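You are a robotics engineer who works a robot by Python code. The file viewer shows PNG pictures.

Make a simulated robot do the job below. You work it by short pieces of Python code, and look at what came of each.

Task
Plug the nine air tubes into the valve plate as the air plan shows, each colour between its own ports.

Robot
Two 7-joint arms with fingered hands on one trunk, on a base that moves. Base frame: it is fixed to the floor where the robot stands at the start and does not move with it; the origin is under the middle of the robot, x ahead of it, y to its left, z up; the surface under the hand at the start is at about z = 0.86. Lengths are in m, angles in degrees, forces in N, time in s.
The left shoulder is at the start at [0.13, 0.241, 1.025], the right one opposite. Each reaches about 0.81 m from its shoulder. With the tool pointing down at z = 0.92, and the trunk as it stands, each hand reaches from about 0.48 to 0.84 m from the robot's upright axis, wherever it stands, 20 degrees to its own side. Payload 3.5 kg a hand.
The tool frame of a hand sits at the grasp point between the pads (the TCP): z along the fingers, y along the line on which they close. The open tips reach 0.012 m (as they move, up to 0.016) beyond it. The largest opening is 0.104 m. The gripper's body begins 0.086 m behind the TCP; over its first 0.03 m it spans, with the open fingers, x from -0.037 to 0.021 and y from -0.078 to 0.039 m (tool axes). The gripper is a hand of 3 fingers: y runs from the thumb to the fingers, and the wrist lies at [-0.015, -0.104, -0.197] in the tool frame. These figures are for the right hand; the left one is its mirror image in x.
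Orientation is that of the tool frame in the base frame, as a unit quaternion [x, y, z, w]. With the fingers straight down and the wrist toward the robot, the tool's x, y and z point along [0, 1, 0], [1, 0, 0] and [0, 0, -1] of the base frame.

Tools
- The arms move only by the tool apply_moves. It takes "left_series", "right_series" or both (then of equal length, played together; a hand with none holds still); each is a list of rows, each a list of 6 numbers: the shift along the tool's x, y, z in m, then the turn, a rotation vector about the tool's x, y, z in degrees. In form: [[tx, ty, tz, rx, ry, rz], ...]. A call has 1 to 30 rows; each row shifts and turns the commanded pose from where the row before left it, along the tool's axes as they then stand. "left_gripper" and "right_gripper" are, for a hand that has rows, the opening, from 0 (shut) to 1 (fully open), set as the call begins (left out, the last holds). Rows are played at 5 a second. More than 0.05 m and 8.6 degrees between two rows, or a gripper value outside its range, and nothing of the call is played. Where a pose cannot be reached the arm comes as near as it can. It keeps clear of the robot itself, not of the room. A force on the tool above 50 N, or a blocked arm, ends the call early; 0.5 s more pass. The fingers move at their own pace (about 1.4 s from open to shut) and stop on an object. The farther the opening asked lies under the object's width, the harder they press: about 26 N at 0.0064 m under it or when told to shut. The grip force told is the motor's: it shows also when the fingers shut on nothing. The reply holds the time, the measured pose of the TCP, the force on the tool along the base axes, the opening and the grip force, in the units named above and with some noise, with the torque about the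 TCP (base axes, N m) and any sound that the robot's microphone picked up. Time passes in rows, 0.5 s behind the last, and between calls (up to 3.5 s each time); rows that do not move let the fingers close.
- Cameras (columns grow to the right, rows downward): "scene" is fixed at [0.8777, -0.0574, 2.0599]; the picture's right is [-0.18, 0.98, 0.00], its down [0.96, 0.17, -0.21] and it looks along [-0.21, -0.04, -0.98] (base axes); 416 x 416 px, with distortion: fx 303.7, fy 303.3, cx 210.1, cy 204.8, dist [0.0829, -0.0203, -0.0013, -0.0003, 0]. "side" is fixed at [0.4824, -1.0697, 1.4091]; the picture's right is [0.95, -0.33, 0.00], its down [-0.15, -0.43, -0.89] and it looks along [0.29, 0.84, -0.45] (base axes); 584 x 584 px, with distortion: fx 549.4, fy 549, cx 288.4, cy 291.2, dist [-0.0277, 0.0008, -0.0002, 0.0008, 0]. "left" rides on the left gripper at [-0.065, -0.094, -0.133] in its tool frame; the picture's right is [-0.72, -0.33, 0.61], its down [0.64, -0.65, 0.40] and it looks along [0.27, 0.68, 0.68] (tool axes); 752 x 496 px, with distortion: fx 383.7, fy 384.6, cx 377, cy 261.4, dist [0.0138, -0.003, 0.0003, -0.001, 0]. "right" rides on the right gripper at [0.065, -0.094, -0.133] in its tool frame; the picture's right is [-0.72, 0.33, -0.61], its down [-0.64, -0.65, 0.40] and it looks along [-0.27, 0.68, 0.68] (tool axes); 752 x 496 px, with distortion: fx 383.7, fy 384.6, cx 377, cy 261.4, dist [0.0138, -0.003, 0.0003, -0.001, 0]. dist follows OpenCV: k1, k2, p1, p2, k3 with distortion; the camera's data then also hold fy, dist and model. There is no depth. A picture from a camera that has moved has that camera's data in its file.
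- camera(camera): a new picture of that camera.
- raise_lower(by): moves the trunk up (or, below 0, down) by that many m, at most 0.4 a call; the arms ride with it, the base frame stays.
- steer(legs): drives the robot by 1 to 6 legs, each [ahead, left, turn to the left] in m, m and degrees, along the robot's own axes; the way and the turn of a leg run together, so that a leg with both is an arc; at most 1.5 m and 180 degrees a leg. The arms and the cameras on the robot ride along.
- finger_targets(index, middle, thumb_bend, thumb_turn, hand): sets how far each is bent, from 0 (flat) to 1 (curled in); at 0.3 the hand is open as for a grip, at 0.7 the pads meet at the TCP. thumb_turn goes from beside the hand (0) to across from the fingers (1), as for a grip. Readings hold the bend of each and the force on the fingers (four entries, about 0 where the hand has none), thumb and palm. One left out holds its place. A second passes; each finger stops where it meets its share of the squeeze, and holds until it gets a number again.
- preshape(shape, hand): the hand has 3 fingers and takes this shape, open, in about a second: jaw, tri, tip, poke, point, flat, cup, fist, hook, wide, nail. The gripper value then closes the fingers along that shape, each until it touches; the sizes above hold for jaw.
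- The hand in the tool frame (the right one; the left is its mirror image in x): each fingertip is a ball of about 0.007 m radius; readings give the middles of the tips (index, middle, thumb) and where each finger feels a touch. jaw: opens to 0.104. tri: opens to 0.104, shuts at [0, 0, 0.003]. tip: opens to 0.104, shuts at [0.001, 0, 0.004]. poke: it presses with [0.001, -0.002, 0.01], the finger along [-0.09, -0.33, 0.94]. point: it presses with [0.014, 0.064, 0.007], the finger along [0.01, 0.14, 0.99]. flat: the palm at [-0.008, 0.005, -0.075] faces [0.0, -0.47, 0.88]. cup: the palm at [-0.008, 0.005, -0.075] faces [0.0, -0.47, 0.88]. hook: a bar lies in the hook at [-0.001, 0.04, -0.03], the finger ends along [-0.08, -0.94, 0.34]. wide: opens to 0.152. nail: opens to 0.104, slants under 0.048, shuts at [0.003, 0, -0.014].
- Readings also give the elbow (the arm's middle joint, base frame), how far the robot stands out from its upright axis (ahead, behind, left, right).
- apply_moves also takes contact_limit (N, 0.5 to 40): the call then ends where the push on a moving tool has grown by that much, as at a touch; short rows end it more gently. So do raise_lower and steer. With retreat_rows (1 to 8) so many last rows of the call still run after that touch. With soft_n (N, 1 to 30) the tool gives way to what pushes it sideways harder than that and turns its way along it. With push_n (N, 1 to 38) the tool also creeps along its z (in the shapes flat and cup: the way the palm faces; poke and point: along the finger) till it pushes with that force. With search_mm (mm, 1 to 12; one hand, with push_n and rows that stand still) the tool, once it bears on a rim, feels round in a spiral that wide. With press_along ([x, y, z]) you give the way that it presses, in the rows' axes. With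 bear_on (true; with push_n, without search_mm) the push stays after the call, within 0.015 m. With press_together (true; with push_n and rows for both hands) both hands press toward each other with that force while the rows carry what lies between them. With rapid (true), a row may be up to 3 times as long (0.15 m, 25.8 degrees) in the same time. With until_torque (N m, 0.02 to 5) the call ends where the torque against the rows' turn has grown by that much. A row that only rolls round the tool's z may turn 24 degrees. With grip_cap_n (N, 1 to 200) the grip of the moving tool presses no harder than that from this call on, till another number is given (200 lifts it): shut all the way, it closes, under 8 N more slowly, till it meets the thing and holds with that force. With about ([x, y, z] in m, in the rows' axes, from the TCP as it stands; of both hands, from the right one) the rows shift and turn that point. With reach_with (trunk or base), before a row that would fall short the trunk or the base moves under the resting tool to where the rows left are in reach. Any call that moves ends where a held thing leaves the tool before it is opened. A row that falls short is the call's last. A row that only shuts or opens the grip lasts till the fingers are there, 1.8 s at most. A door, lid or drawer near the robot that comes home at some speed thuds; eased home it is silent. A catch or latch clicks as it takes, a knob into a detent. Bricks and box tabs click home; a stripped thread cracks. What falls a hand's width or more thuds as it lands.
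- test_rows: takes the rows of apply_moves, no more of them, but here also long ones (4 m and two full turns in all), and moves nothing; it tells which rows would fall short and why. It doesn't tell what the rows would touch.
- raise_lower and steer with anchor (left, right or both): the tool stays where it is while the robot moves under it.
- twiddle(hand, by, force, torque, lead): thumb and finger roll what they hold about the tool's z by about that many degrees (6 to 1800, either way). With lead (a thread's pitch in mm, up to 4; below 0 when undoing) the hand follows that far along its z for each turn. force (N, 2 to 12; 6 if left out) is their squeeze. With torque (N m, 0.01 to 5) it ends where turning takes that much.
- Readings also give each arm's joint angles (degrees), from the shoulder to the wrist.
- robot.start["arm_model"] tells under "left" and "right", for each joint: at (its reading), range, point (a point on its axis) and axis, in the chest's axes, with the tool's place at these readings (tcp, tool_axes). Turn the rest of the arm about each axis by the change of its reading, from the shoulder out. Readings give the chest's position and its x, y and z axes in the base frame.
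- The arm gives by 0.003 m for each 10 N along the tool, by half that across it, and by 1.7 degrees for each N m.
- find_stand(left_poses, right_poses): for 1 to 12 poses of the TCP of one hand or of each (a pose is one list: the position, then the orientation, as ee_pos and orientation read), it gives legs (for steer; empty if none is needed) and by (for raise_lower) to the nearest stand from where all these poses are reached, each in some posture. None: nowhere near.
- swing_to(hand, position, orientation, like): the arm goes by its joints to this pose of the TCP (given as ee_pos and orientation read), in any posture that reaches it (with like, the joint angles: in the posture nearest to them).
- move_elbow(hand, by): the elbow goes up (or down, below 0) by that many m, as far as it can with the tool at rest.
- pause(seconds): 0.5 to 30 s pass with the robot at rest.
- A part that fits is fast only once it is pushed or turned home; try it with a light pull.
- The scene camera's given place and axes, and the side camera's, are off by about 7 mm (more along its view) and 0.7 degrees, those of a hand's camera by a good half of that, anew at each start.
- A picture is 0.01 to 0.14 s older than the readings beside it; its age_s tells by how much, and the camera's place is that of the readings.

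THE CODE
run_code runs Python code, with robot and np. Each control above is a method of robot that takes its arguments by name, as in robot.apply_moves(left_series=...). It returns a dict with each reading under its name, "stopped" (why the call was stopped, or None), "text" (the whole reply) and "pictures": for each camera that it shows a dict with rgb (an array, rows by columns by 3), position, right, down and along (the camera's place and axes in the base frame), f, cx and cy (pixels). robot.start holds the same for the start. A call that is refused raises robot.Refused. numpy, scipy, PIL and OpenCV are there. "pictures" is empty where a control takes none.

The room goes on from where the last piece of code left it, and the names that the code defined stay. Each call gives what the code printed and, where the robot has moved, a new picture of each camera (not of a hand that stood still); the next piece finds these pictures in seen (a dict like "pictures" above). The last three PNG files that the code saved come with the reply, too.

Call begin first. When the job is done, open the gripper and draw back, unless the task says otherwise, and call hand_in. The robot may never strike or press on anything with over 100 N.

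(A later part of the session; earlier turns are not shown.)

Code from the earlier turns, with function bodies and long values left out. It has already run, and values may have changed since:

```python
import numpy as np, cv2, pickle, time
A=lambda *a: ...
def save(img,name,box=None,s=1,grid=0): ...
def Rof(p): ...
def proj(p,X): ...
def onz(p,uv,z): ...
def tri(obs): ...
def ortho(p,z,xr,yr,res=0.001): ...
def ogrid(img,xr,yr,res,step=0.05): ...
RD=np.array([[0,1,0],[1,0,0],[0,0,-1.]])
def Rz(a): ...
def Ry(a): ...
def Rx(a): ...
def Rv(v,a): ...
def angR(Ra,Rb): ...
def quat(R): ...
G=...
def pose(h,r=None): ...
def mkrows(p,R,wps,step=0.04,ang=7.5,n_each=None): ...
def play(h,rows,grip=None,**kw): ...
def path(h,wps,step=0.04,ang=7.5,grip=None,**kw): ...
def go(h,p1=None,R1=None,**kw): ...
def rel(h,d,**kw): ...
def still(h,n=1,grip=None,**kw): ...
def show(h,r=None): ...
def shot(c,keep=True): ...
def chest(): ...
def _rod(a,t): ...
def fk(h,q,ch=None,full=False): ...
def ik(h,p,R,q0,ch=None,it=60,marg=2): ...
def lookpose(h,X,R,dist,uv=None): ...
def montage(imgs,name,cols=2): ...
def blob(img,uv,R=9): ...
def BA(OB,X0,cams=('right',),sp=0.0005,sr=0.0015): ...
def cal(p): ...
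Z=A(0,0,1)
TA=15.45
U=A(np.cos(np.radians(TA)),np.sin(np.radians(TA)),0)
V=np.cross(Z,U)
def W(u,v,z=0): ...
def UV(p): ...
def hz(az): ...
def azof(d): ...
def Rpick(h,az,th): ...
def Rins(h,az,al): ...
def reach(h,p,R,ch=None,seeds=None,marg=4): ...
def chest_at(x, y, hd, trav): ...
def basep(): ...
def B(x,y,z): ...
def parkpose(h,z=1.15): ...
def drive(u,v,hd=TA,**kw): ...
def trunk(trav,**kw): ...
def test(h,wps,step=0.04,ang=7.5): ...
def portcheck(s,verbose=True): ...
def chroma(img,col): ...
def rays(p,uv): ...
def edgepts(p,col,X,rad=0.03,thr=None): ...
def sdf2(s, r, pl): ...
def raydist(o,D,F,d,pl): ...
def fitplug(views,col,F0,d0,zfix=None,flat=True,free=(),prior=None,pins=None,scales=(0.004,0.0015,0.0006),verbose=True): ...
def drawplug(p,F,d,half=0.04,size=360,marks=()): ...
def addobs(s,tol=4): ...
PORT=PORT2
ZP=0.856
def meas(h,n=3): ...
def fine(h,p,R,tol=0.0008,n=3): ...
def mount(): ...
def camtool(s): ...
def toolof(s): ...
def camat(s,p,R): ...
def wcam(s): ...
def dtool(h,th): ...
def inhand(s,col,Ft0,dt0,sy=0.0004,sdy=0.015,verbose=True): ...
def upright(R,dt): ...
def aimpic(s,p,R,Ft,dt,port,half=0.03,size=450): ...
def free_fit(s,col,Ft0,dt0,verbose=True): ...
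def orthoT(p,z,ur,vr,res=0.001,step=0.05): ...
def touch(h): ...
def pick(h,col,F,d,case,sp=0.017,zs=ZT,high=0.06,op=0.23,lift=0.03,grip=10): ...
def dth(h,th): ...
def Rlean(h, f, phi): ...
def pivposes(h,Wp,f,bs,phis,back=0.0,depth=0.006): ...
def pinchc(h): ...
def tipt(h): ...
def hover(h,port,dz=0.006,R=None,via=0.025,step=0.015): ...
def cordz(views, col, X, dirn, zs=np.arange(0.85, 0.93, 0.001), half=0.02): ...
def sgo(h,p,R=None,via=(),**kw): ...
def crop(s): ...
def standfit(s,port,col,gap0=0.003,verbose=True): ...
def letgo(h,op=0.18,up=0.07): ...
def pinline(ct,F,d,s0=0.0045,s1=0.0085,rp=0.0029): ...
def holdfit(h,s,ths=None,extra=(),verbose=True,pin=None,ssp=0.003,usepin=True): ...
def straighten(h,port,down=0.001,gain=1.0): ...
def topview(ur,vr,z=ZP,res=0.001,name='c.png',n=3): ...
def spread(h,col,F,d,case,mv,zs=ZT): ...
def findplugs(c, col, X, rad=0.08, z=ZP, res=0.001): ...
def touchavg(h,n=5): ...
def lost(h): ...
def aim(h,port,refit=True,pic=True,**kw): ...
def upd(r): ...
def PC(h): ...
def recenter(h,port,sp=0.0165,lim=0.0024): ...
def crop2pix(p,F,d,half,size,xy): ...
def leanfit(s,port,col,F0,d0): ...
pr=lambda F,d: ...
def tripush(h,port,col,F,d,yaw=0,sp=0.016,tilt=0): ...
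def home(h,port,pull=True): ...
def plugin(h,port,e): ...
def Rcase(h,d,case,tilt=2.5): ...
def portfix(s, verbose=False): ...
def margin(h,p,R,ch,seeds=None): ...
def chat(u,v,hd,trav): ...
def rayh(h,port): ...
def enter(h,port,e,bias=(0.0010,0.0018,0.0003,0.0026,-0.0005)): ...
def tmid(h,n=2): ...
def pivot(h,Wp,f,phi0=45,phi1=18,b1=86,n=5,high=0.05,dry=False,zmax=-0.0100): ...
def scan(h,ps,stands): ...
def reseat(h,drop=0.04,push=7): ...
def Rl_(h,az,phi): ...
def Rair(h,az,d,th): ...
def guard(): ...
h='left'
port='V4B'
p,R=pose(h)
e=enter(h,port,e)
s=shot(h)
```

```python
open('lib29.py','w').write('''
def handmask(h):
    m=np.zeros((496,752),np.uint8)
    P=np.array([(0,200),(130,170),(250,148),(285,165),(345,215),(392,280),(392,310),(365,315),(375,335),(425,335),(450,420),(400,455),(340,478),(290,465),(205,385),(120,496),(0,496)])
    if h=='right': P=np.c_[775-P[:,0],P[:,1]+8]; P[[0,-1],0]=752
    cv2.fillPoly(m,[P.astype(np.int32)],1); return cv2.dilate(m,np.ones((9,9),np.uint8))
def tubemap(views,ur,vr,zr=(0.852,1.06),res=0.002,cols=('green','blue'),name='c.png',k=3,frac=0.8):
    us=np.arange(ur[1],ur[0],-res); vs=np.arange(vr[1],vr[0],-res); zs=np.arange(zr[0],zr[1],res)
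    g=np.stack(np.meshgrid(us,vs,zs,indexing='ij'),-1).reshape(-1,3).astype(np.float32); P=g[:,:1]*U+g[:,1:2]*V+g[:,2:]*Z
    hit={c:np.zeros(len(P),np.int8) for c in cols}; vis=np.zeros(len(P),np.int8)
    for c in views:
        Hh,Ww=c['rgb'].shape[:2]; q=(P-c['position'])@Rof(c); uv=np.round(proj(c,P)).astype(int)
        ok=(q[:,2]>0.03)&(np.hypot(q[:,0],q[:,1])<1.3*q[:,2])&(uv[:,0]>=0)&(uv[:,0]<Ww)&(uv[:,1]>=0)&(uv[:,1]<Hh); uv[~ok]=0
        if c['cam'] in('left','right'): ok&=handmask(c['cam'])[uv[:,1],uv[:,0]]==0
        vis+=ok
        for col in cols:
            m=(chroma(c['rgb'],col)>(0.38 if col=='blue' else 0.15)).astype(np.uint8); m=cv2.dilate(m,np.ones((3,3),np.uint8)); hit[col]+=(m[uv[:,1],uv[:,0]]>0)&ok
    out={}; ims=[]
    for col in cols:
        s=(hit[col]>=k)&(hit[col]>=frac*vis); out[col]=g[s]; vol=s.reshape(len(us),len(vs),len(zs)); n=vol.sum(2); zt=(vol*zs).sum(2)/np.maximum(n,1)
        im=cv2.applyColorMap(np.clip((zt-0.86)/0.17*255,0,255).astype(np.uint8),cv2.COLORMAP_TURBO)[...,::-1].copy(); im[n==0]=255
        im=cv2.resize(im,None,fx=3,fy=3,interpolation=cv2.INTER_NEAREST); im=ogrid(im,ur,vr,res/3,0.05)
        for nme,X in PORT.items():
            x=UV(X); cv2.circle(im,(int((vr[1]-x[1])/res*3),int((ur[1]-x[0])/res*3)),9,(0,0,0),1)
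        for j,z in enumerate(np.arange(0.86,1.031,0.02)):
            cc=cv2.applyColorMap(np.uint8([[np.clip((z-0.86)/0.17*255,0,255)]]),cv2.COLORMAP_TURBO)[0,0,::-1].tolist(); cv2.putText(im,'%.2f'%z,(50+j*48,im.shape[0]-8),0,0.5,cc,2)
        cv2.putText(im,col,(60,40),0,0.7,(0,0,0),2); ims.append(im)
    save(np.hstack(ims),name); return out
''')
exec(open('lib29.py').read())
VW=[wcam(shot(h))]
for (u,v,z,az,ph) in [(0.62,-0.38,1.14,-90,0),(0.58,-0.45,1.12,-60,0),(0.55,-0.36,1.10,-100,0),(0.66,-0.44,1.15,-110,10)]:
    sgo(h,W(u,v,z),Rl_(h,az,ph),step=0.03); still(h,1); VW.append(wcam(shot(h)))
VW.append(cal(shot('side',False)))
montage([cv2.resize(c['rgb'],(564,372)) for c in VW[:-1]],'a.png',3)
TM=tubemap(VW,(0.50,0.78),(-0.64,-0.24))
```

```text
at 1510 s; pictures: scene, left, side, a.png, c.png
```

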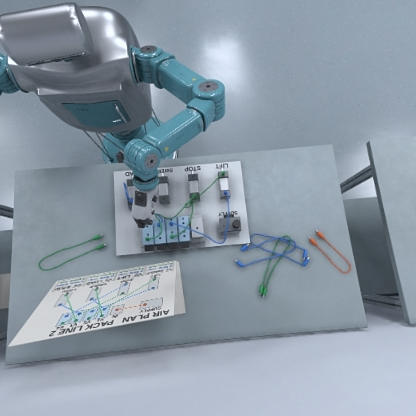

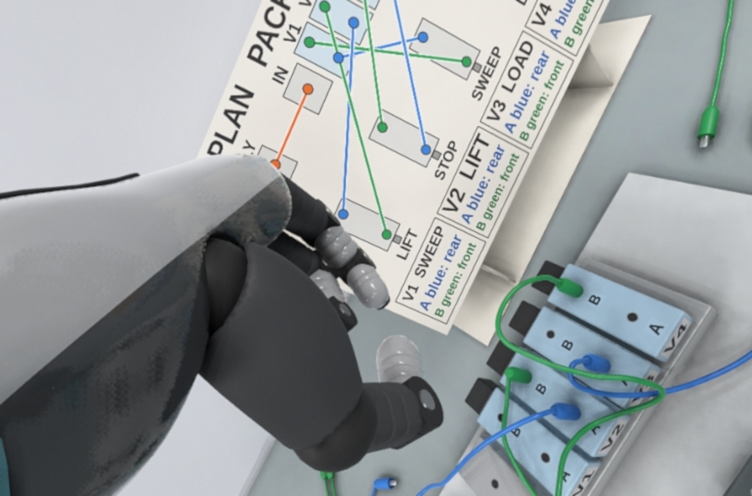

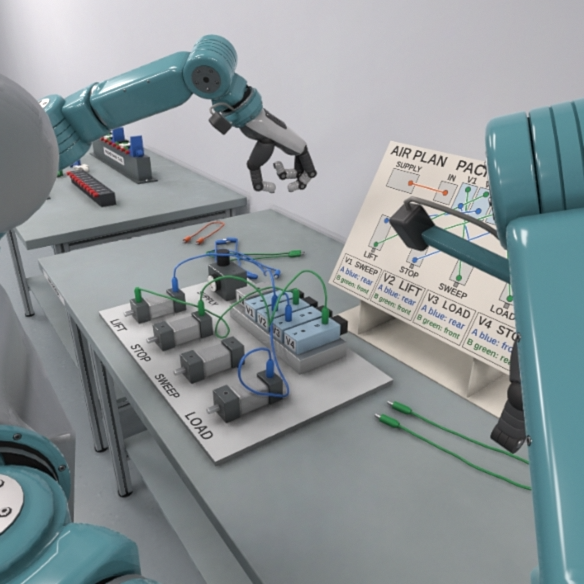

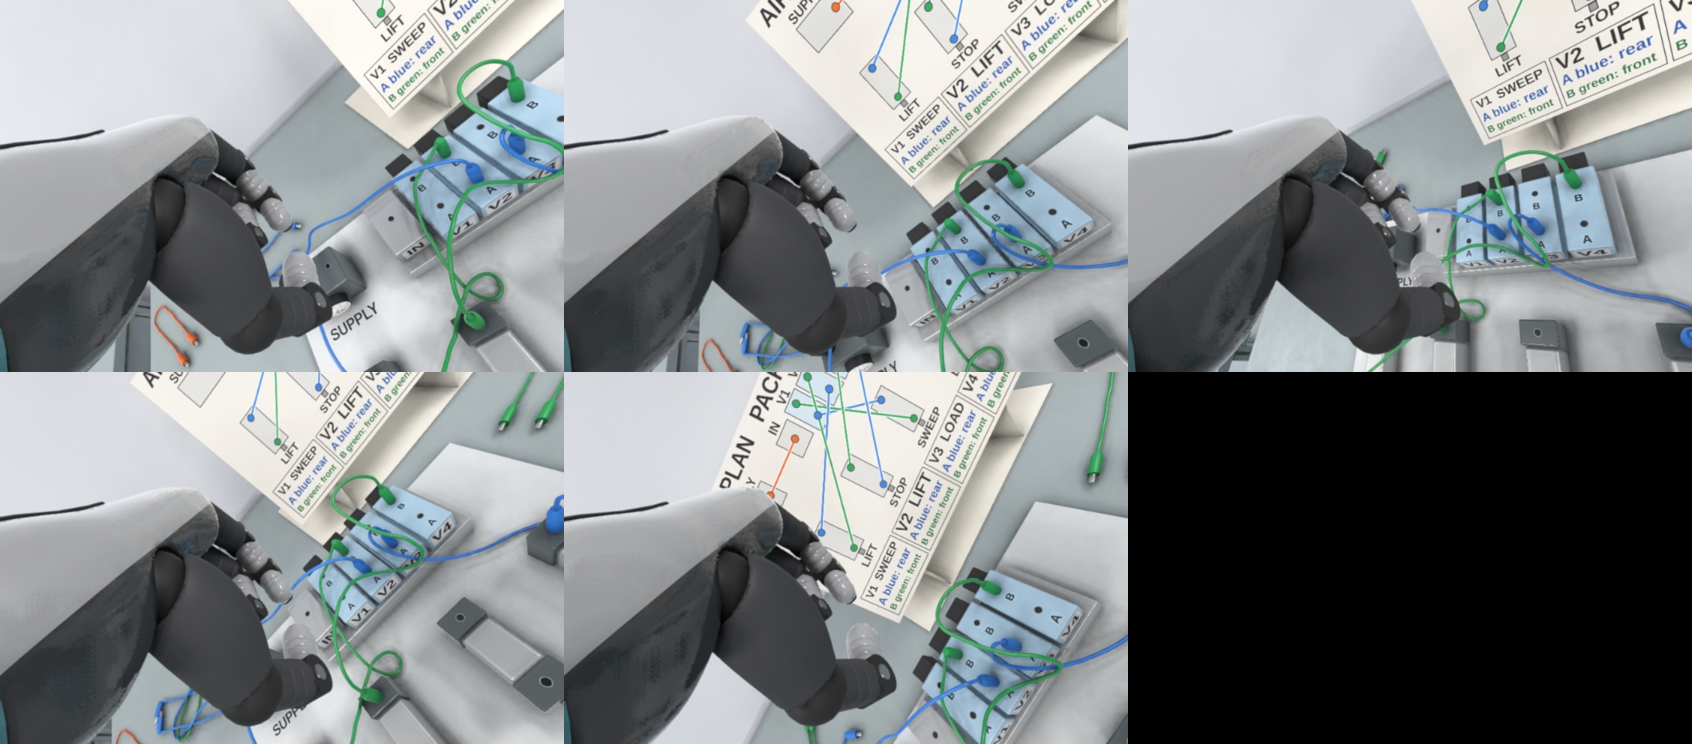

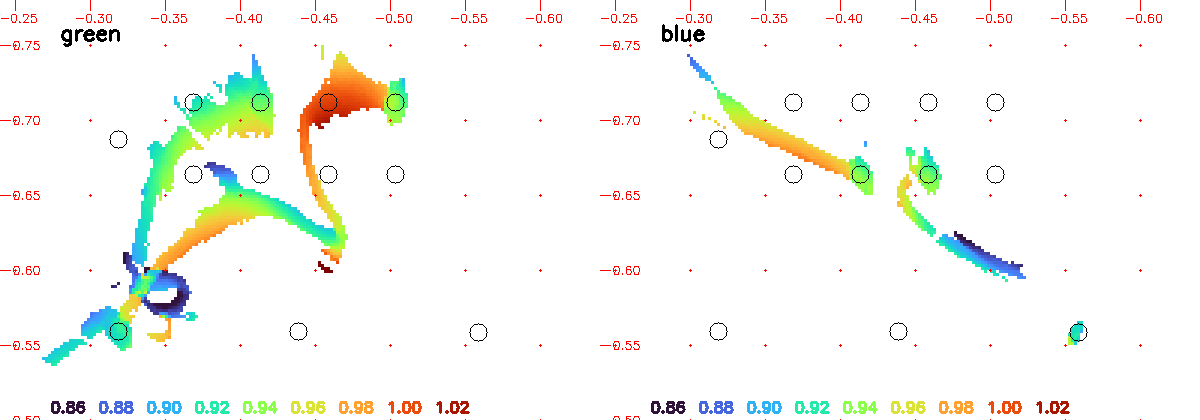

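```python
g=TM['green']; q=g[(np.abs(g[:,0]-0.688)<0.004)&(g[:,1]<-0.43)&(g[:,1]>-0.46)&(g[:,2]>0.97)]; X=q.mean(0); print(X,len(q))
R=Rl_(h,180,0); pc=W(*X); p=pc-R@PC(h)-A(0,0,0.002)
sgo(h,p+A(0,0,0.05),R,step=0.025,grip=0.3); go(h,p,R,step=0.008,contact_limit=3); still(h,1); a=[crop(shot(h))]
still(h,8,grip=0.0,grip_cap_n=6); touch(h); a.append(crop(shot(h))); montage(a,'a.png',2)
```

```text
[ 0.689  -0.4422  0.9917] 103
  w 0.0 ff [0.0, 0.0, 0.1, 0.0, 0.0] F [0.2, -0.1, 0.2] tips [[-4.4, 4.1, -13.8], [-3.2, -10.4, -14.9]] touch None
at 1518 s; pictures: scene, left, side, a.png
```

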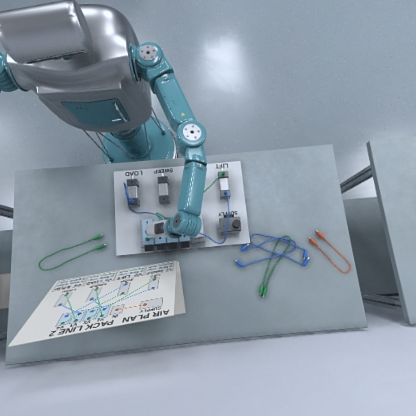

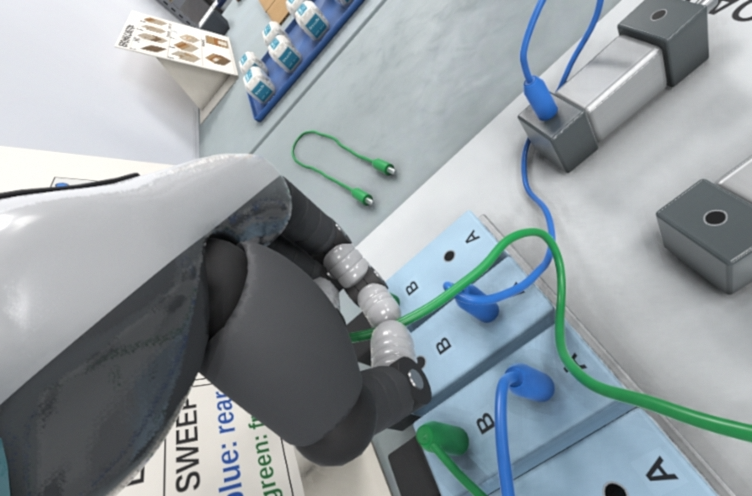

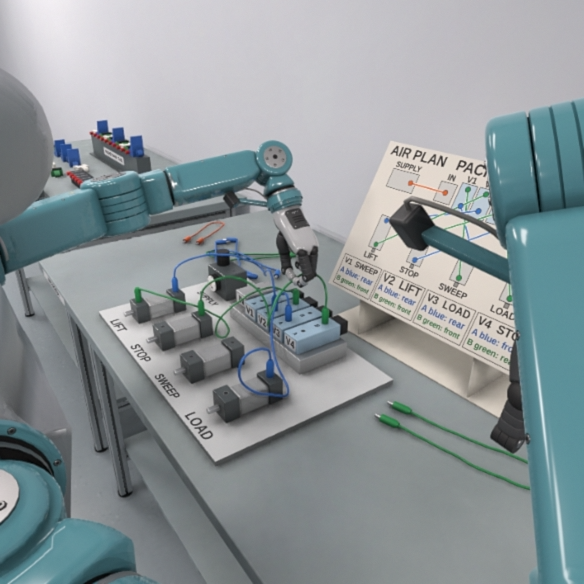

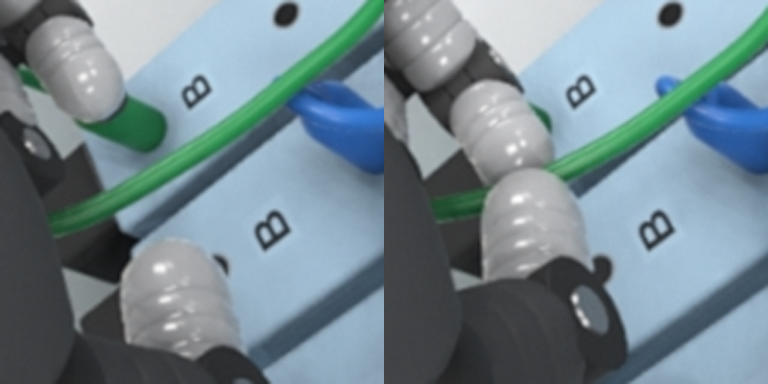

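```python
still(h,3,grip=0.25); rel(h,-U*0.010,step=0.005); rel(h,(0,0,-0.016),step=0.005,contact_limit=3); still(h,1); a=[crop(shot(h))]
still(h,8,grip=0.0,grip_cap_n=6); touch(h); a.append(crop(shot(h))); montage(a,'a.png',2)
```

```text
w 0.0002 ff [0.0, 0.0, 0.0, 0.0, 0.0] F [0.2, -0.3, 0.1] tips [[-3.5, 4.1, -13.5], [-2.2, -5.4, -13.9]] touch None
at 1525 s; pictures: scene, left, side, a.png
```

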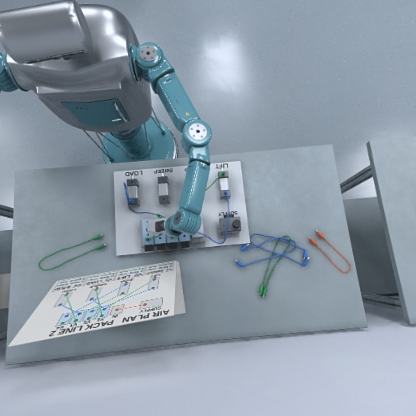

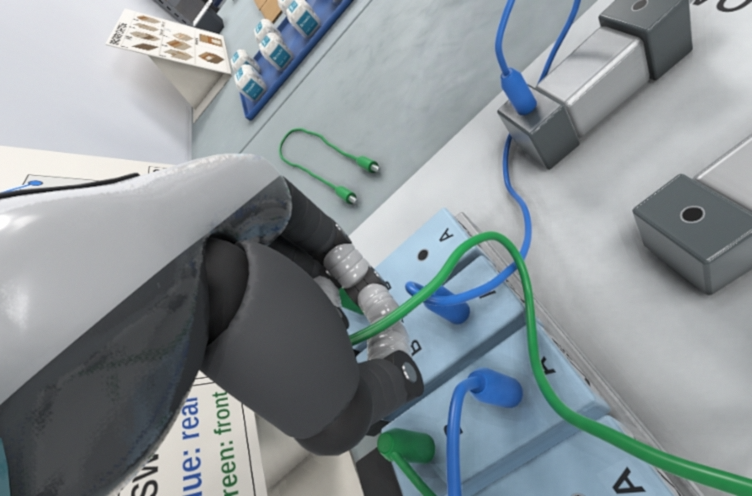

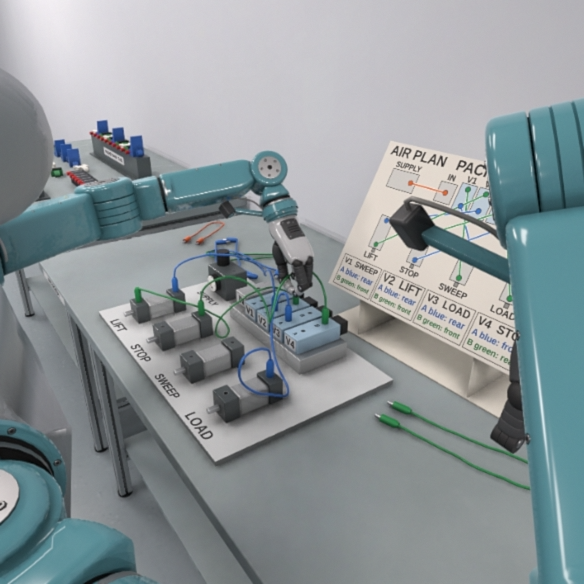

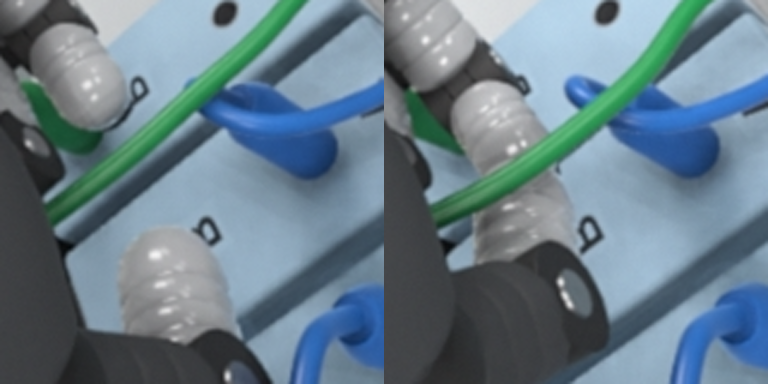

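```python
p,R=pose(h)
sgo(h,W(0.675,-0.575,0.97),R,via=[(p+A(0,0,0.02),R),(W(0.677,-0.52,0.995),R)],step=0.008,contact_limit=2.5); touch(h); a=[shot('side',False)['rgb'][230:400,200:400]]
r=sgo(h,W(0.665,-0.61,0.925),R,step=0.006,contact_limit=2.5); touch(h); print(UV(pose(h)[0])); upd(robot.pause(seconds=3)); a.append(shot('side',False)['rgb'][230:400,200:400])
montage([cv2.resize(x,None,fx=3,fy=3,interpolation=cv2.INTER_CUBIC) for x in a],'a.png',2)
```

```text
w 0.0002 ff [0.0, 0.0, 0.0, 0.0, 0.0] F [-0.2, 0.8, 0.0] tips [[-3.5, 4.1, -13.5], [-2.2, -5.4, -13.9]] touch None
  w 0.0002 ff [0.0, 0.0, 0.1, 0.1, 0.1] F [-0.6, 1.4, 0.1] tips [[-3.5, 4.1, -13.5], [-2.2, -5.4, -13.9]] touch None
[ 0.6643 -0.6096  0.9258]
at 1540 s; pictures: scene, left, side, a.png
```

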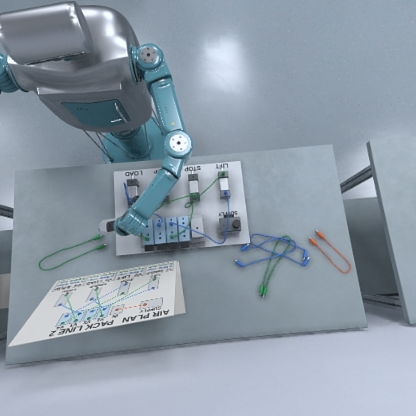

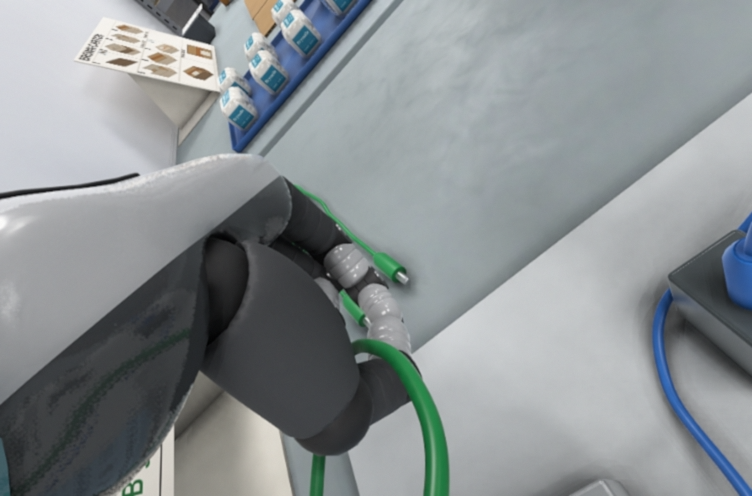

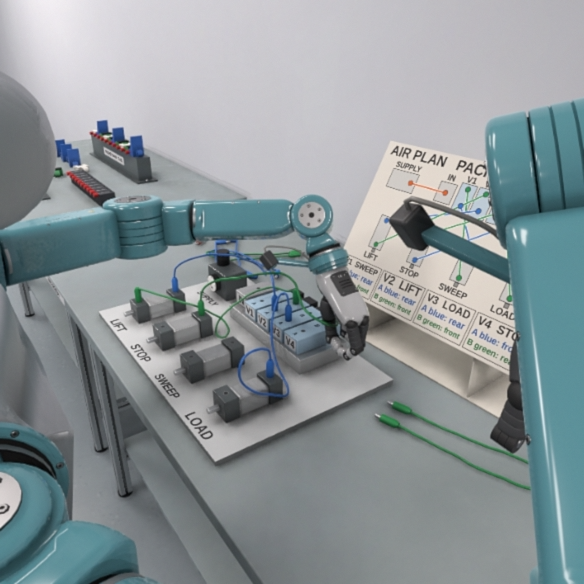

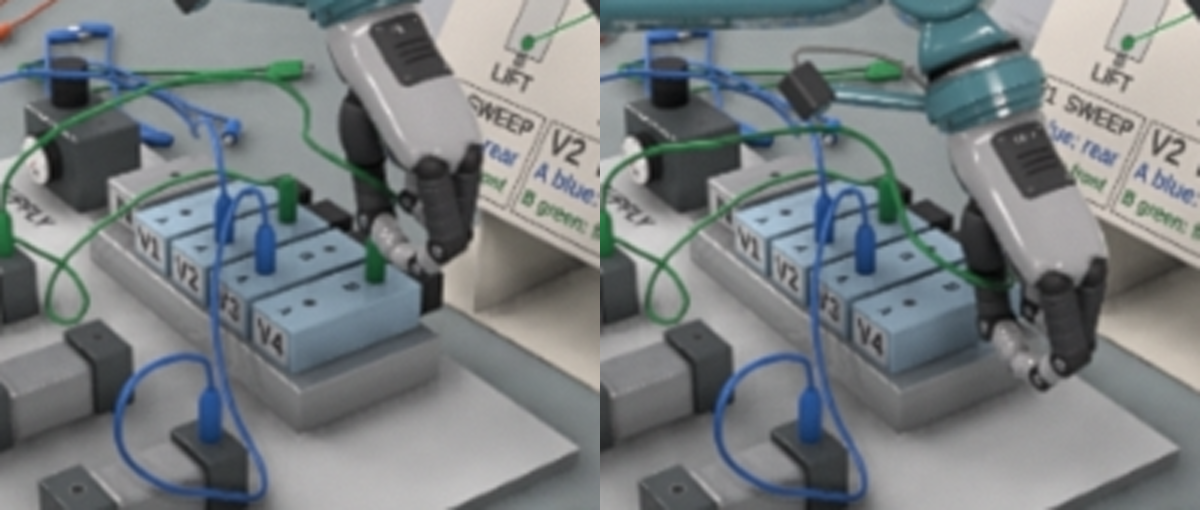

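```python
r=sgo(h,W(0.645,-0.625,0.915),R,step=0.005,contact_limit=2.0); touch(h); upd(robot.pause(seconds=2))
still(h,6,grip=0.65); rel(h,A(0,0,0.04)+V*0.015,step=0.008,contact_limit=2.5); rel(h,A(0,0,0.09),step=0.012,contact_limit=2.5); touch(h)
a=[shot('side',False)['rgb'][230:400,200:400]]
still(h,1,grip=0.23)
def survey(h,poses,**kw):
    VW=[]
    for (u,v,z,az,ph) in poses:
        sgo(h,W(u,v,z),Rl_(h,az,ph),step=0.03); still(h,1); VW.append(wcam(shot(h)))
    VW.append(cal(shot('side',False))); return VW
VW=survey(h,[(0.62,-0.52,1.14,-110,10),(0.56,-0.48,1.12,-60,0),(0.55,-0.38,1.12,-100,0),(0.64,-0.36,1.14,-100,0)])
montage([cv2.resize(c['rgb'],(564,372)) for c in VW[:-1]],'a.png',2)
TM=tubemap(VW,(0.50,0.78),(-0.64,-0.24))
```

```text
w 0.0002 ff [0.0, 0.1, 0.0, 0.0, 0.0] F [1.1, 2.7, -0.2] tips [[-3.5, 4.1, -13.5], [-2.2, -5.4, -13.9]] touch None
  (touch)
  w 0.0661 ff [0.1, 0.0, 0.0, 0.1, 0.0] F [0.4, 0.6, -1.8] tips [[0.3, 39.7, 0.9], [2.6, -35.9, -1.8]] touch None
  >> heard: pop
  off target left 0.0047 1.2
  off target left 0.0065 0.8
  off target left 0.0054 0.5
at 1567 s; pictures: scene, left, side, a.png, c.png
```

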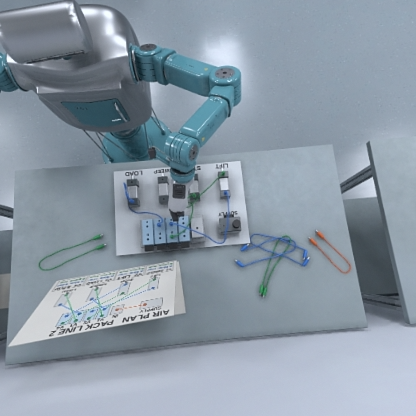

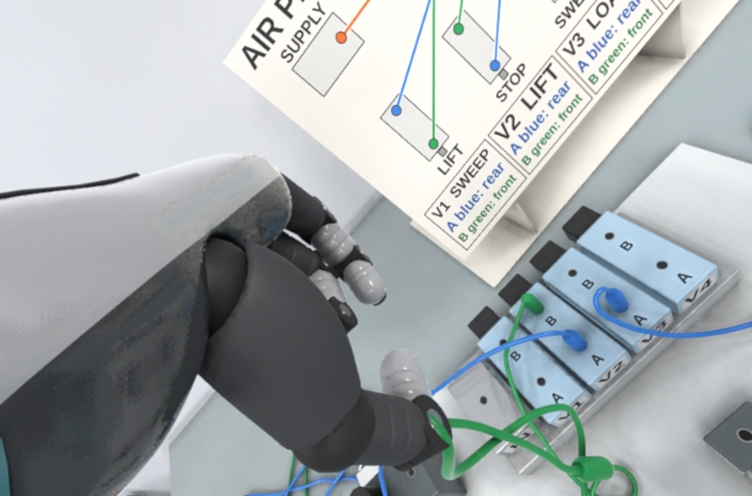

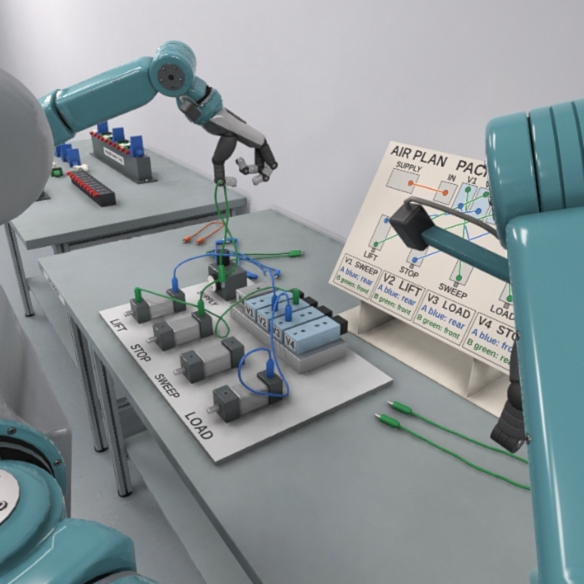

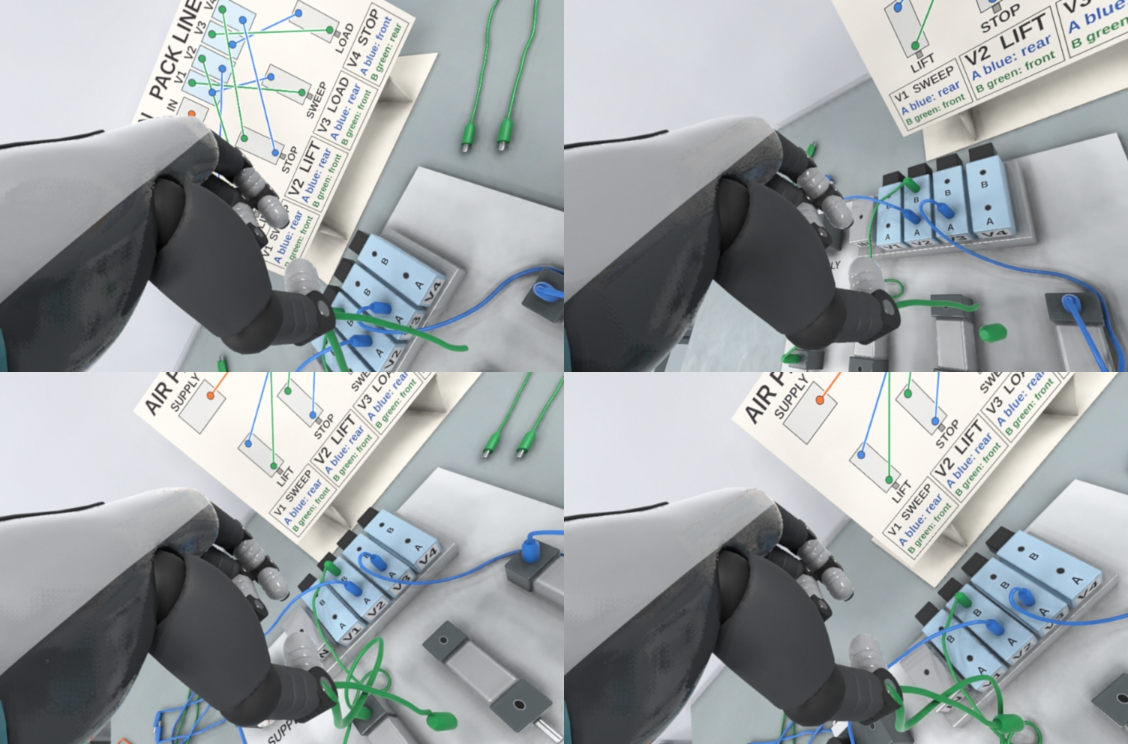

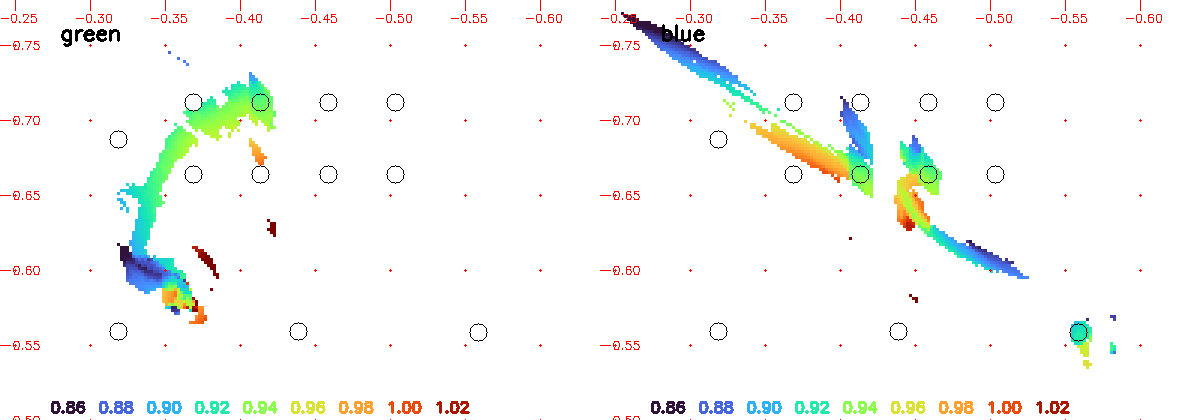

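```python
G['used'].discard('V4B'); G['snapped']['V4B']=False
ss=[shot('side',False) for _ in range(4)]; im=np.mean([s['rgb'] for s in ss],0).astype(np.uint8)
save(cv2.resize(im[110:350,150:330],None,fx=4,fy=4,interpolation=cv2.INTER_CUBIC),'a.png')
s=shot('left'); save(cv2.resize(s['rgb'][330:496,330:660],None,fx=3,fy=3,interpolation=cv2.INTER_CUBIC),'b.png')
touch(h); print(G['st']['left_finger forces'],G['st']['left_bend'])
```

```text
w 0.029 ff [0.1, 0.0, 0.0, 0.0, 0.1] F [-0.3, -0.3, 0.7] tips [[-2.8, 19.7, -13.7], [-2.5, -22.9, -15.1]] touch None
[0.1, 0.0, 0.0, 0.0, 0.1, 0.1] [0.72, 0.93, 0.5, 1.0]
at 1567 s; pictures: a.png, b.png
```

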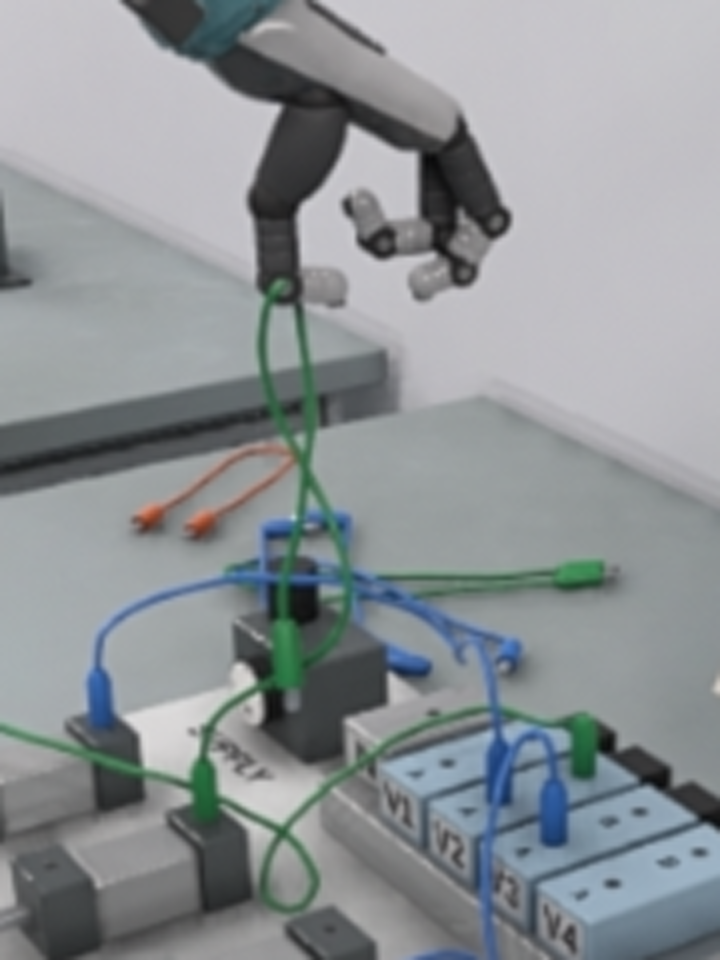

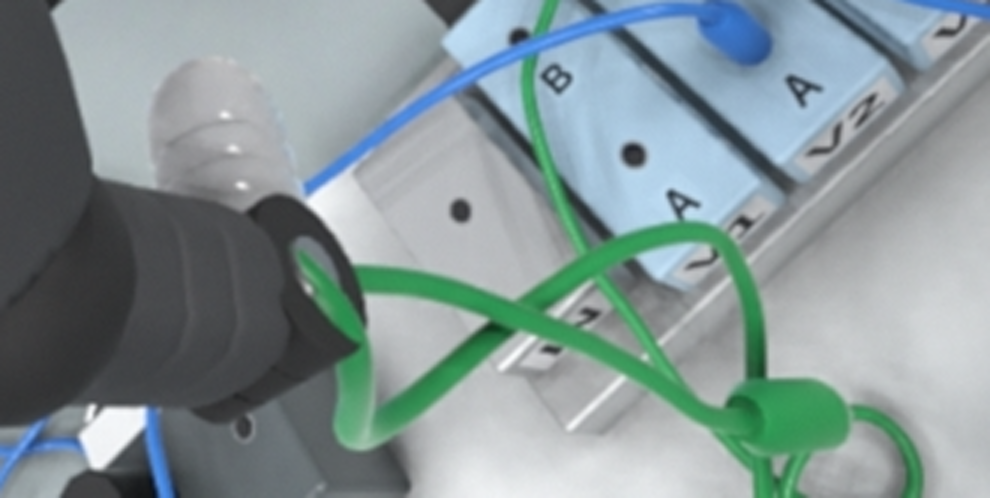

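```python
def ck(r):
    if r['stopped']: print('STOPPED',r['stopped']); raise RuntimeError('stopped')
    return r
R=Rl_(h,-90,0)
ck(sgo(h,W(0.60,-0.24,1.13),R,step=0.012,contact_limit=2.5))
drive(0.03,-0.42,anchor='left')
ck(sgo(h,W(0.59,-0.10,1.05),R,via=[(W(0.59,-0.16,1.11),R)],step=0.012,contact_limit=2.5))
def sidezoom(X,half=0.13,size=450):
    c=cal(shot('side',False)); uv=proj(c,X); r=half/((X-c['position'])@c['along'])*c['f']
    M=np.float32([[size/2/r,0,size/2-uv[0]*size/2/r],[0,size/2/r,size/2-uv[1]*size/2/r]]); return cv2.warpAffine(c['rgb'],M,(size,size),flags=cv2.INTER_CUBIC)
X=W(0.55,-0.10,0.99); a=[sidezoom(X)]
upd(robot.preshape(shape='wide',hand=h)); upd(robot.pause(seconds=1)); a.append(sidezoom(X)); touch(h)
montage(a,'a.png',2)
```

```text
base [ 0.0308 -0.4266] 16.0
  w 0.152 ff [0.0, 0.0, 0.1, 0.0, 0.0] F [1.4, 0.4, 0.0] tips [[-5.4, 82.1, -15.5], [0.0, -84.6, -15.4]] touch None
at 1588 s; pictures: scene, right, left, side, a.png
```

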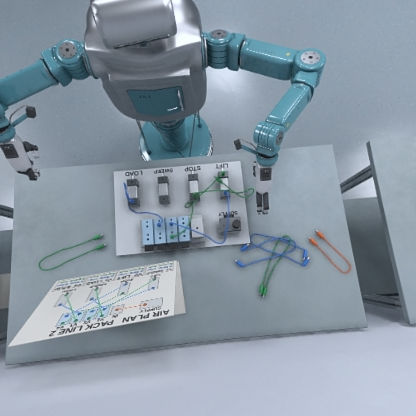

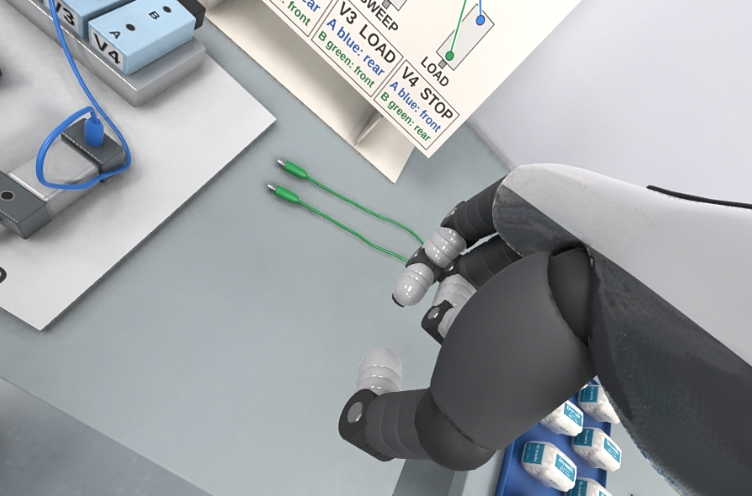

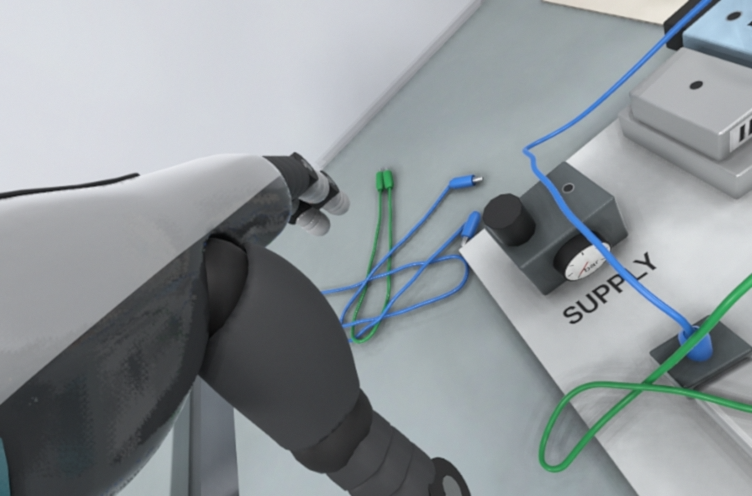

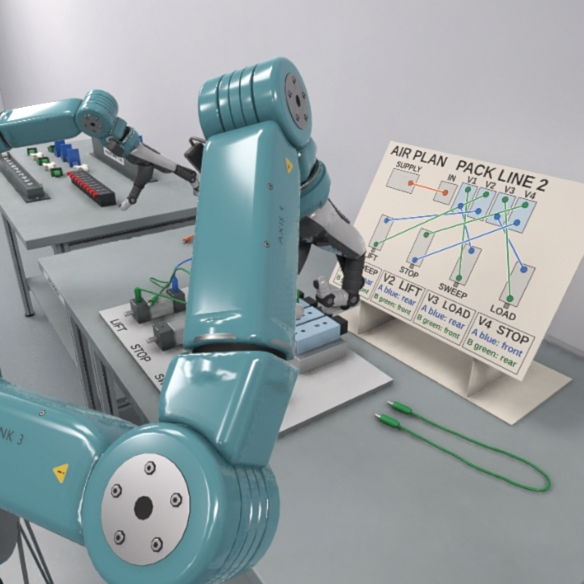

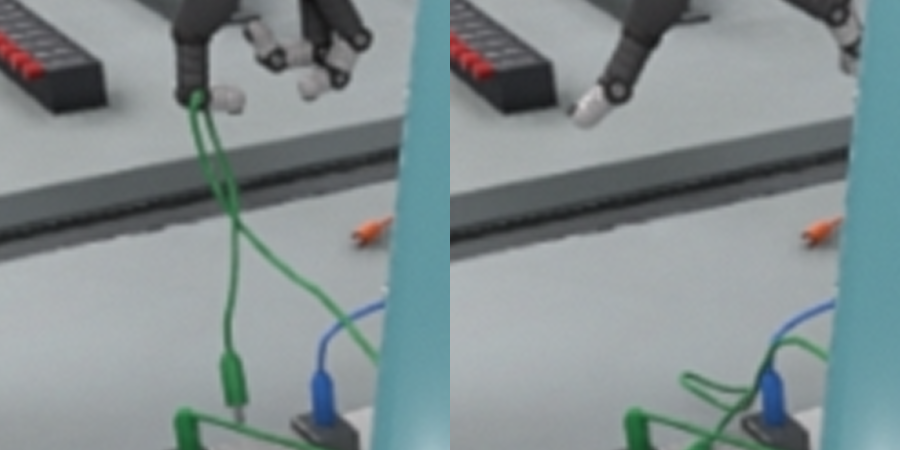

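```python
upd(robot.preshape(shape='nail',hand=h)); still(h,1,grip=0.23)
drive(-0.02,-0.35); trunk(0.30)
VW=survey(h,[(0.48,-0.04,1.12,-90,0),(0.44,-0.10,1.10,-110,0),(0.46,-0.12,1.12,-60,0)])
montage([c['rgb'] for c in VW[:2]],'a.png',2)
topview((0.36,0.9),(-0.5,0.1),res=0.0007,name='c.png');
```

```text
base [-0.0186 -0.3519] 15.8
at 1600 s; pictures: scene, right, left, side, a.png, c.png
```

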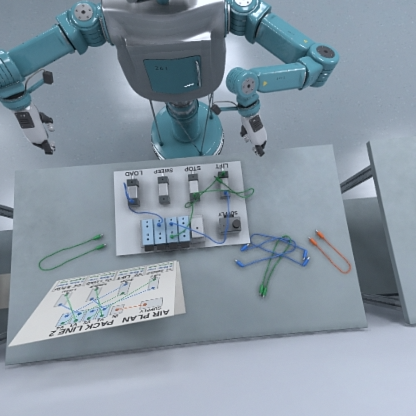

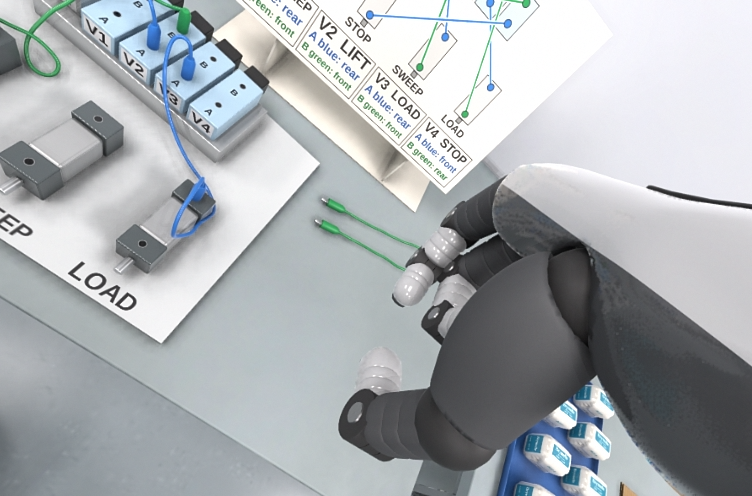

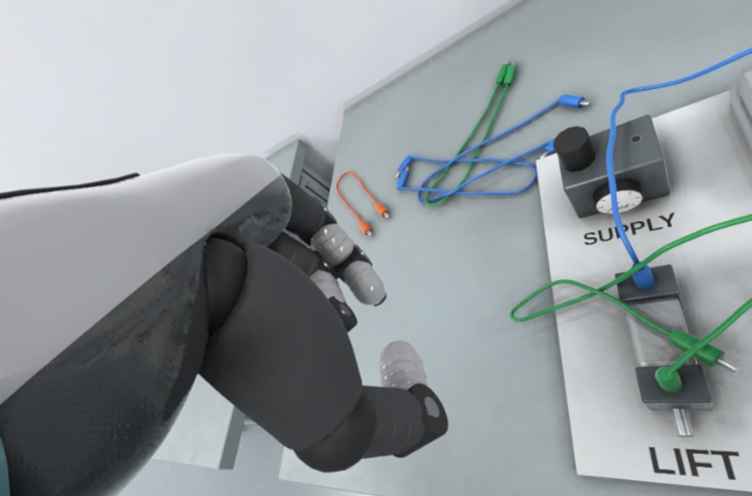

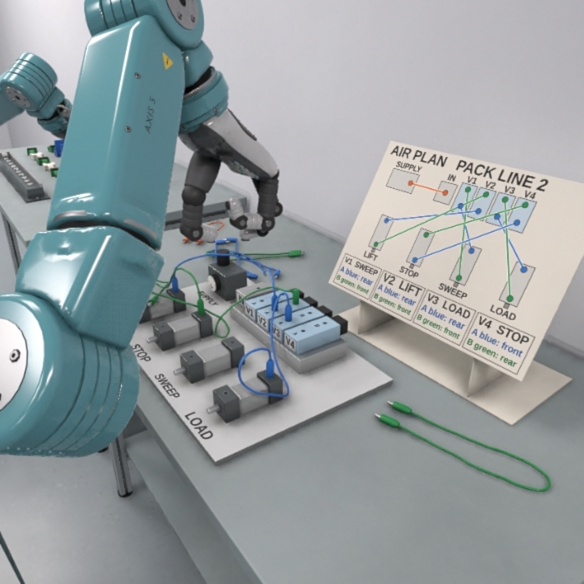

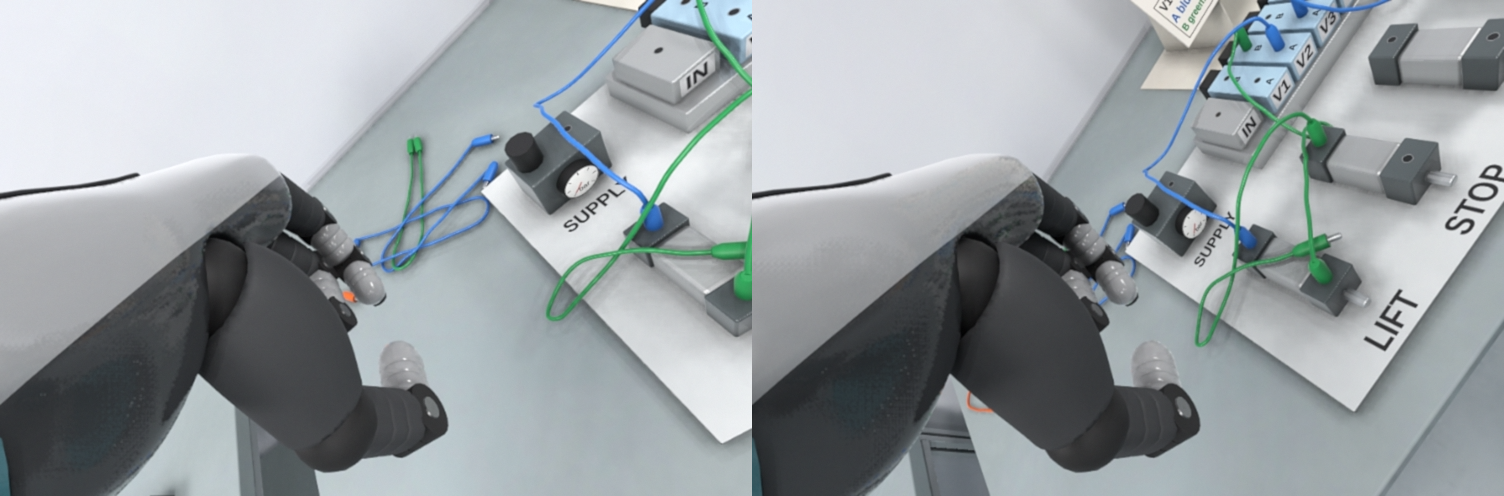

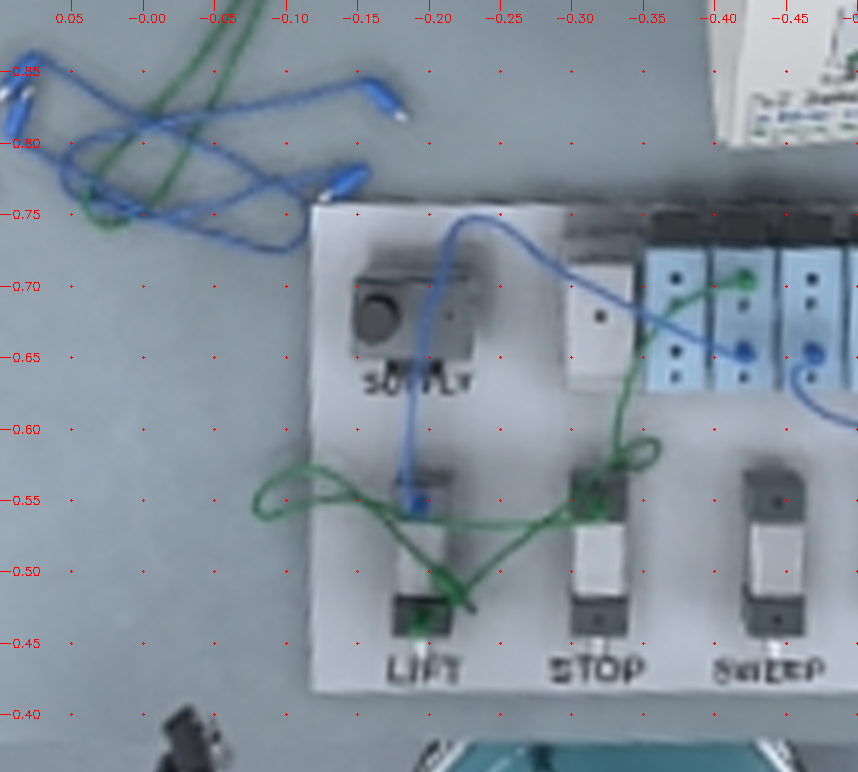

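```python
sgo('left',B(0.46,0.33,1.17),Rz(TA)@Ry(10)@RD,step=0.03)
drive(0.03,-0.46); trunk(0.25)
h='right'; col='green'; X=W(0.69,-0.70,ZP); Rp=Rcase(h,hz(TA+110),'A')
sgo(h,X+A(0,0,0.10),Rp,step=0.03,grip=0.23)
s=shot(h); L=findplugs(wcam(s),col,X,0.07)
F,d=min(L,key=lambda t:UV(t[0])[0]); mv=np.cross(d,Z)*0.038
if UV(mv)[0]>0: mv=-mv
spread(h,col,F,d,'A',mv)
s=shot(h); L=findplugs(wcam(s),col,F+mv*0.7,0.08)
F,d=min(L,key=lambda t:UV(t[0])[0])
pick(h,col,F,d,'A',sp=0.0155); print(tmid(h,3)*1000)
```

```text
base [ 0.0278 -0.4636] 15.9
  plug green [ 0.7139 -0.6874] az rel 107 score 118
  plug green [ 0.6754 -0.6995] az rel 107 score 131
  plug green [ 0.7138 -0.6864] az rel 106 score 112
  plug green [ 0.6449 -0.7101] az rel 119 score 147
  (touch)
  touch z 0.8441 expected 0.842
  w 0.024 ff [0.0, 0.0, 0.0, 0.0, 0.2] F [0.4, -0.2, 0.2] tips [[2.4, 18.6, -13.6], [2.4, -19.6, -15.1]] touch None
  w 0.0083 ff [5.3, 0.0, 0.0, 0.0, 6.3] F [0.2, -1.2, 2.7] tips [[4.2, 11.1, -14.2], [2.2, -12.7, -16.6]] touch [[3.9, 4.8, -14.1], None, [2.9, -7.9, -13.1]]
  in tool F [ 18.1  -1.  -13.1] d [ 1.    -0.004  0.   ] pinch at 15.1 mm
  w 0.006 ff [8.7, 0.0, 0.0, 0.0, 8.8] F [0.1, 0.6, 0.1] tips [[2.8, 8.6, -13.5], [3.3, -13.5, -14.5]] touch [[3.0, 4.5, -12.0], None, [2.7, -8.8, -13.1]]
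[  3.2167  -1.5833 -13.2   ]
at 1632 s; pictures: scene, right, left, side, a.png
```

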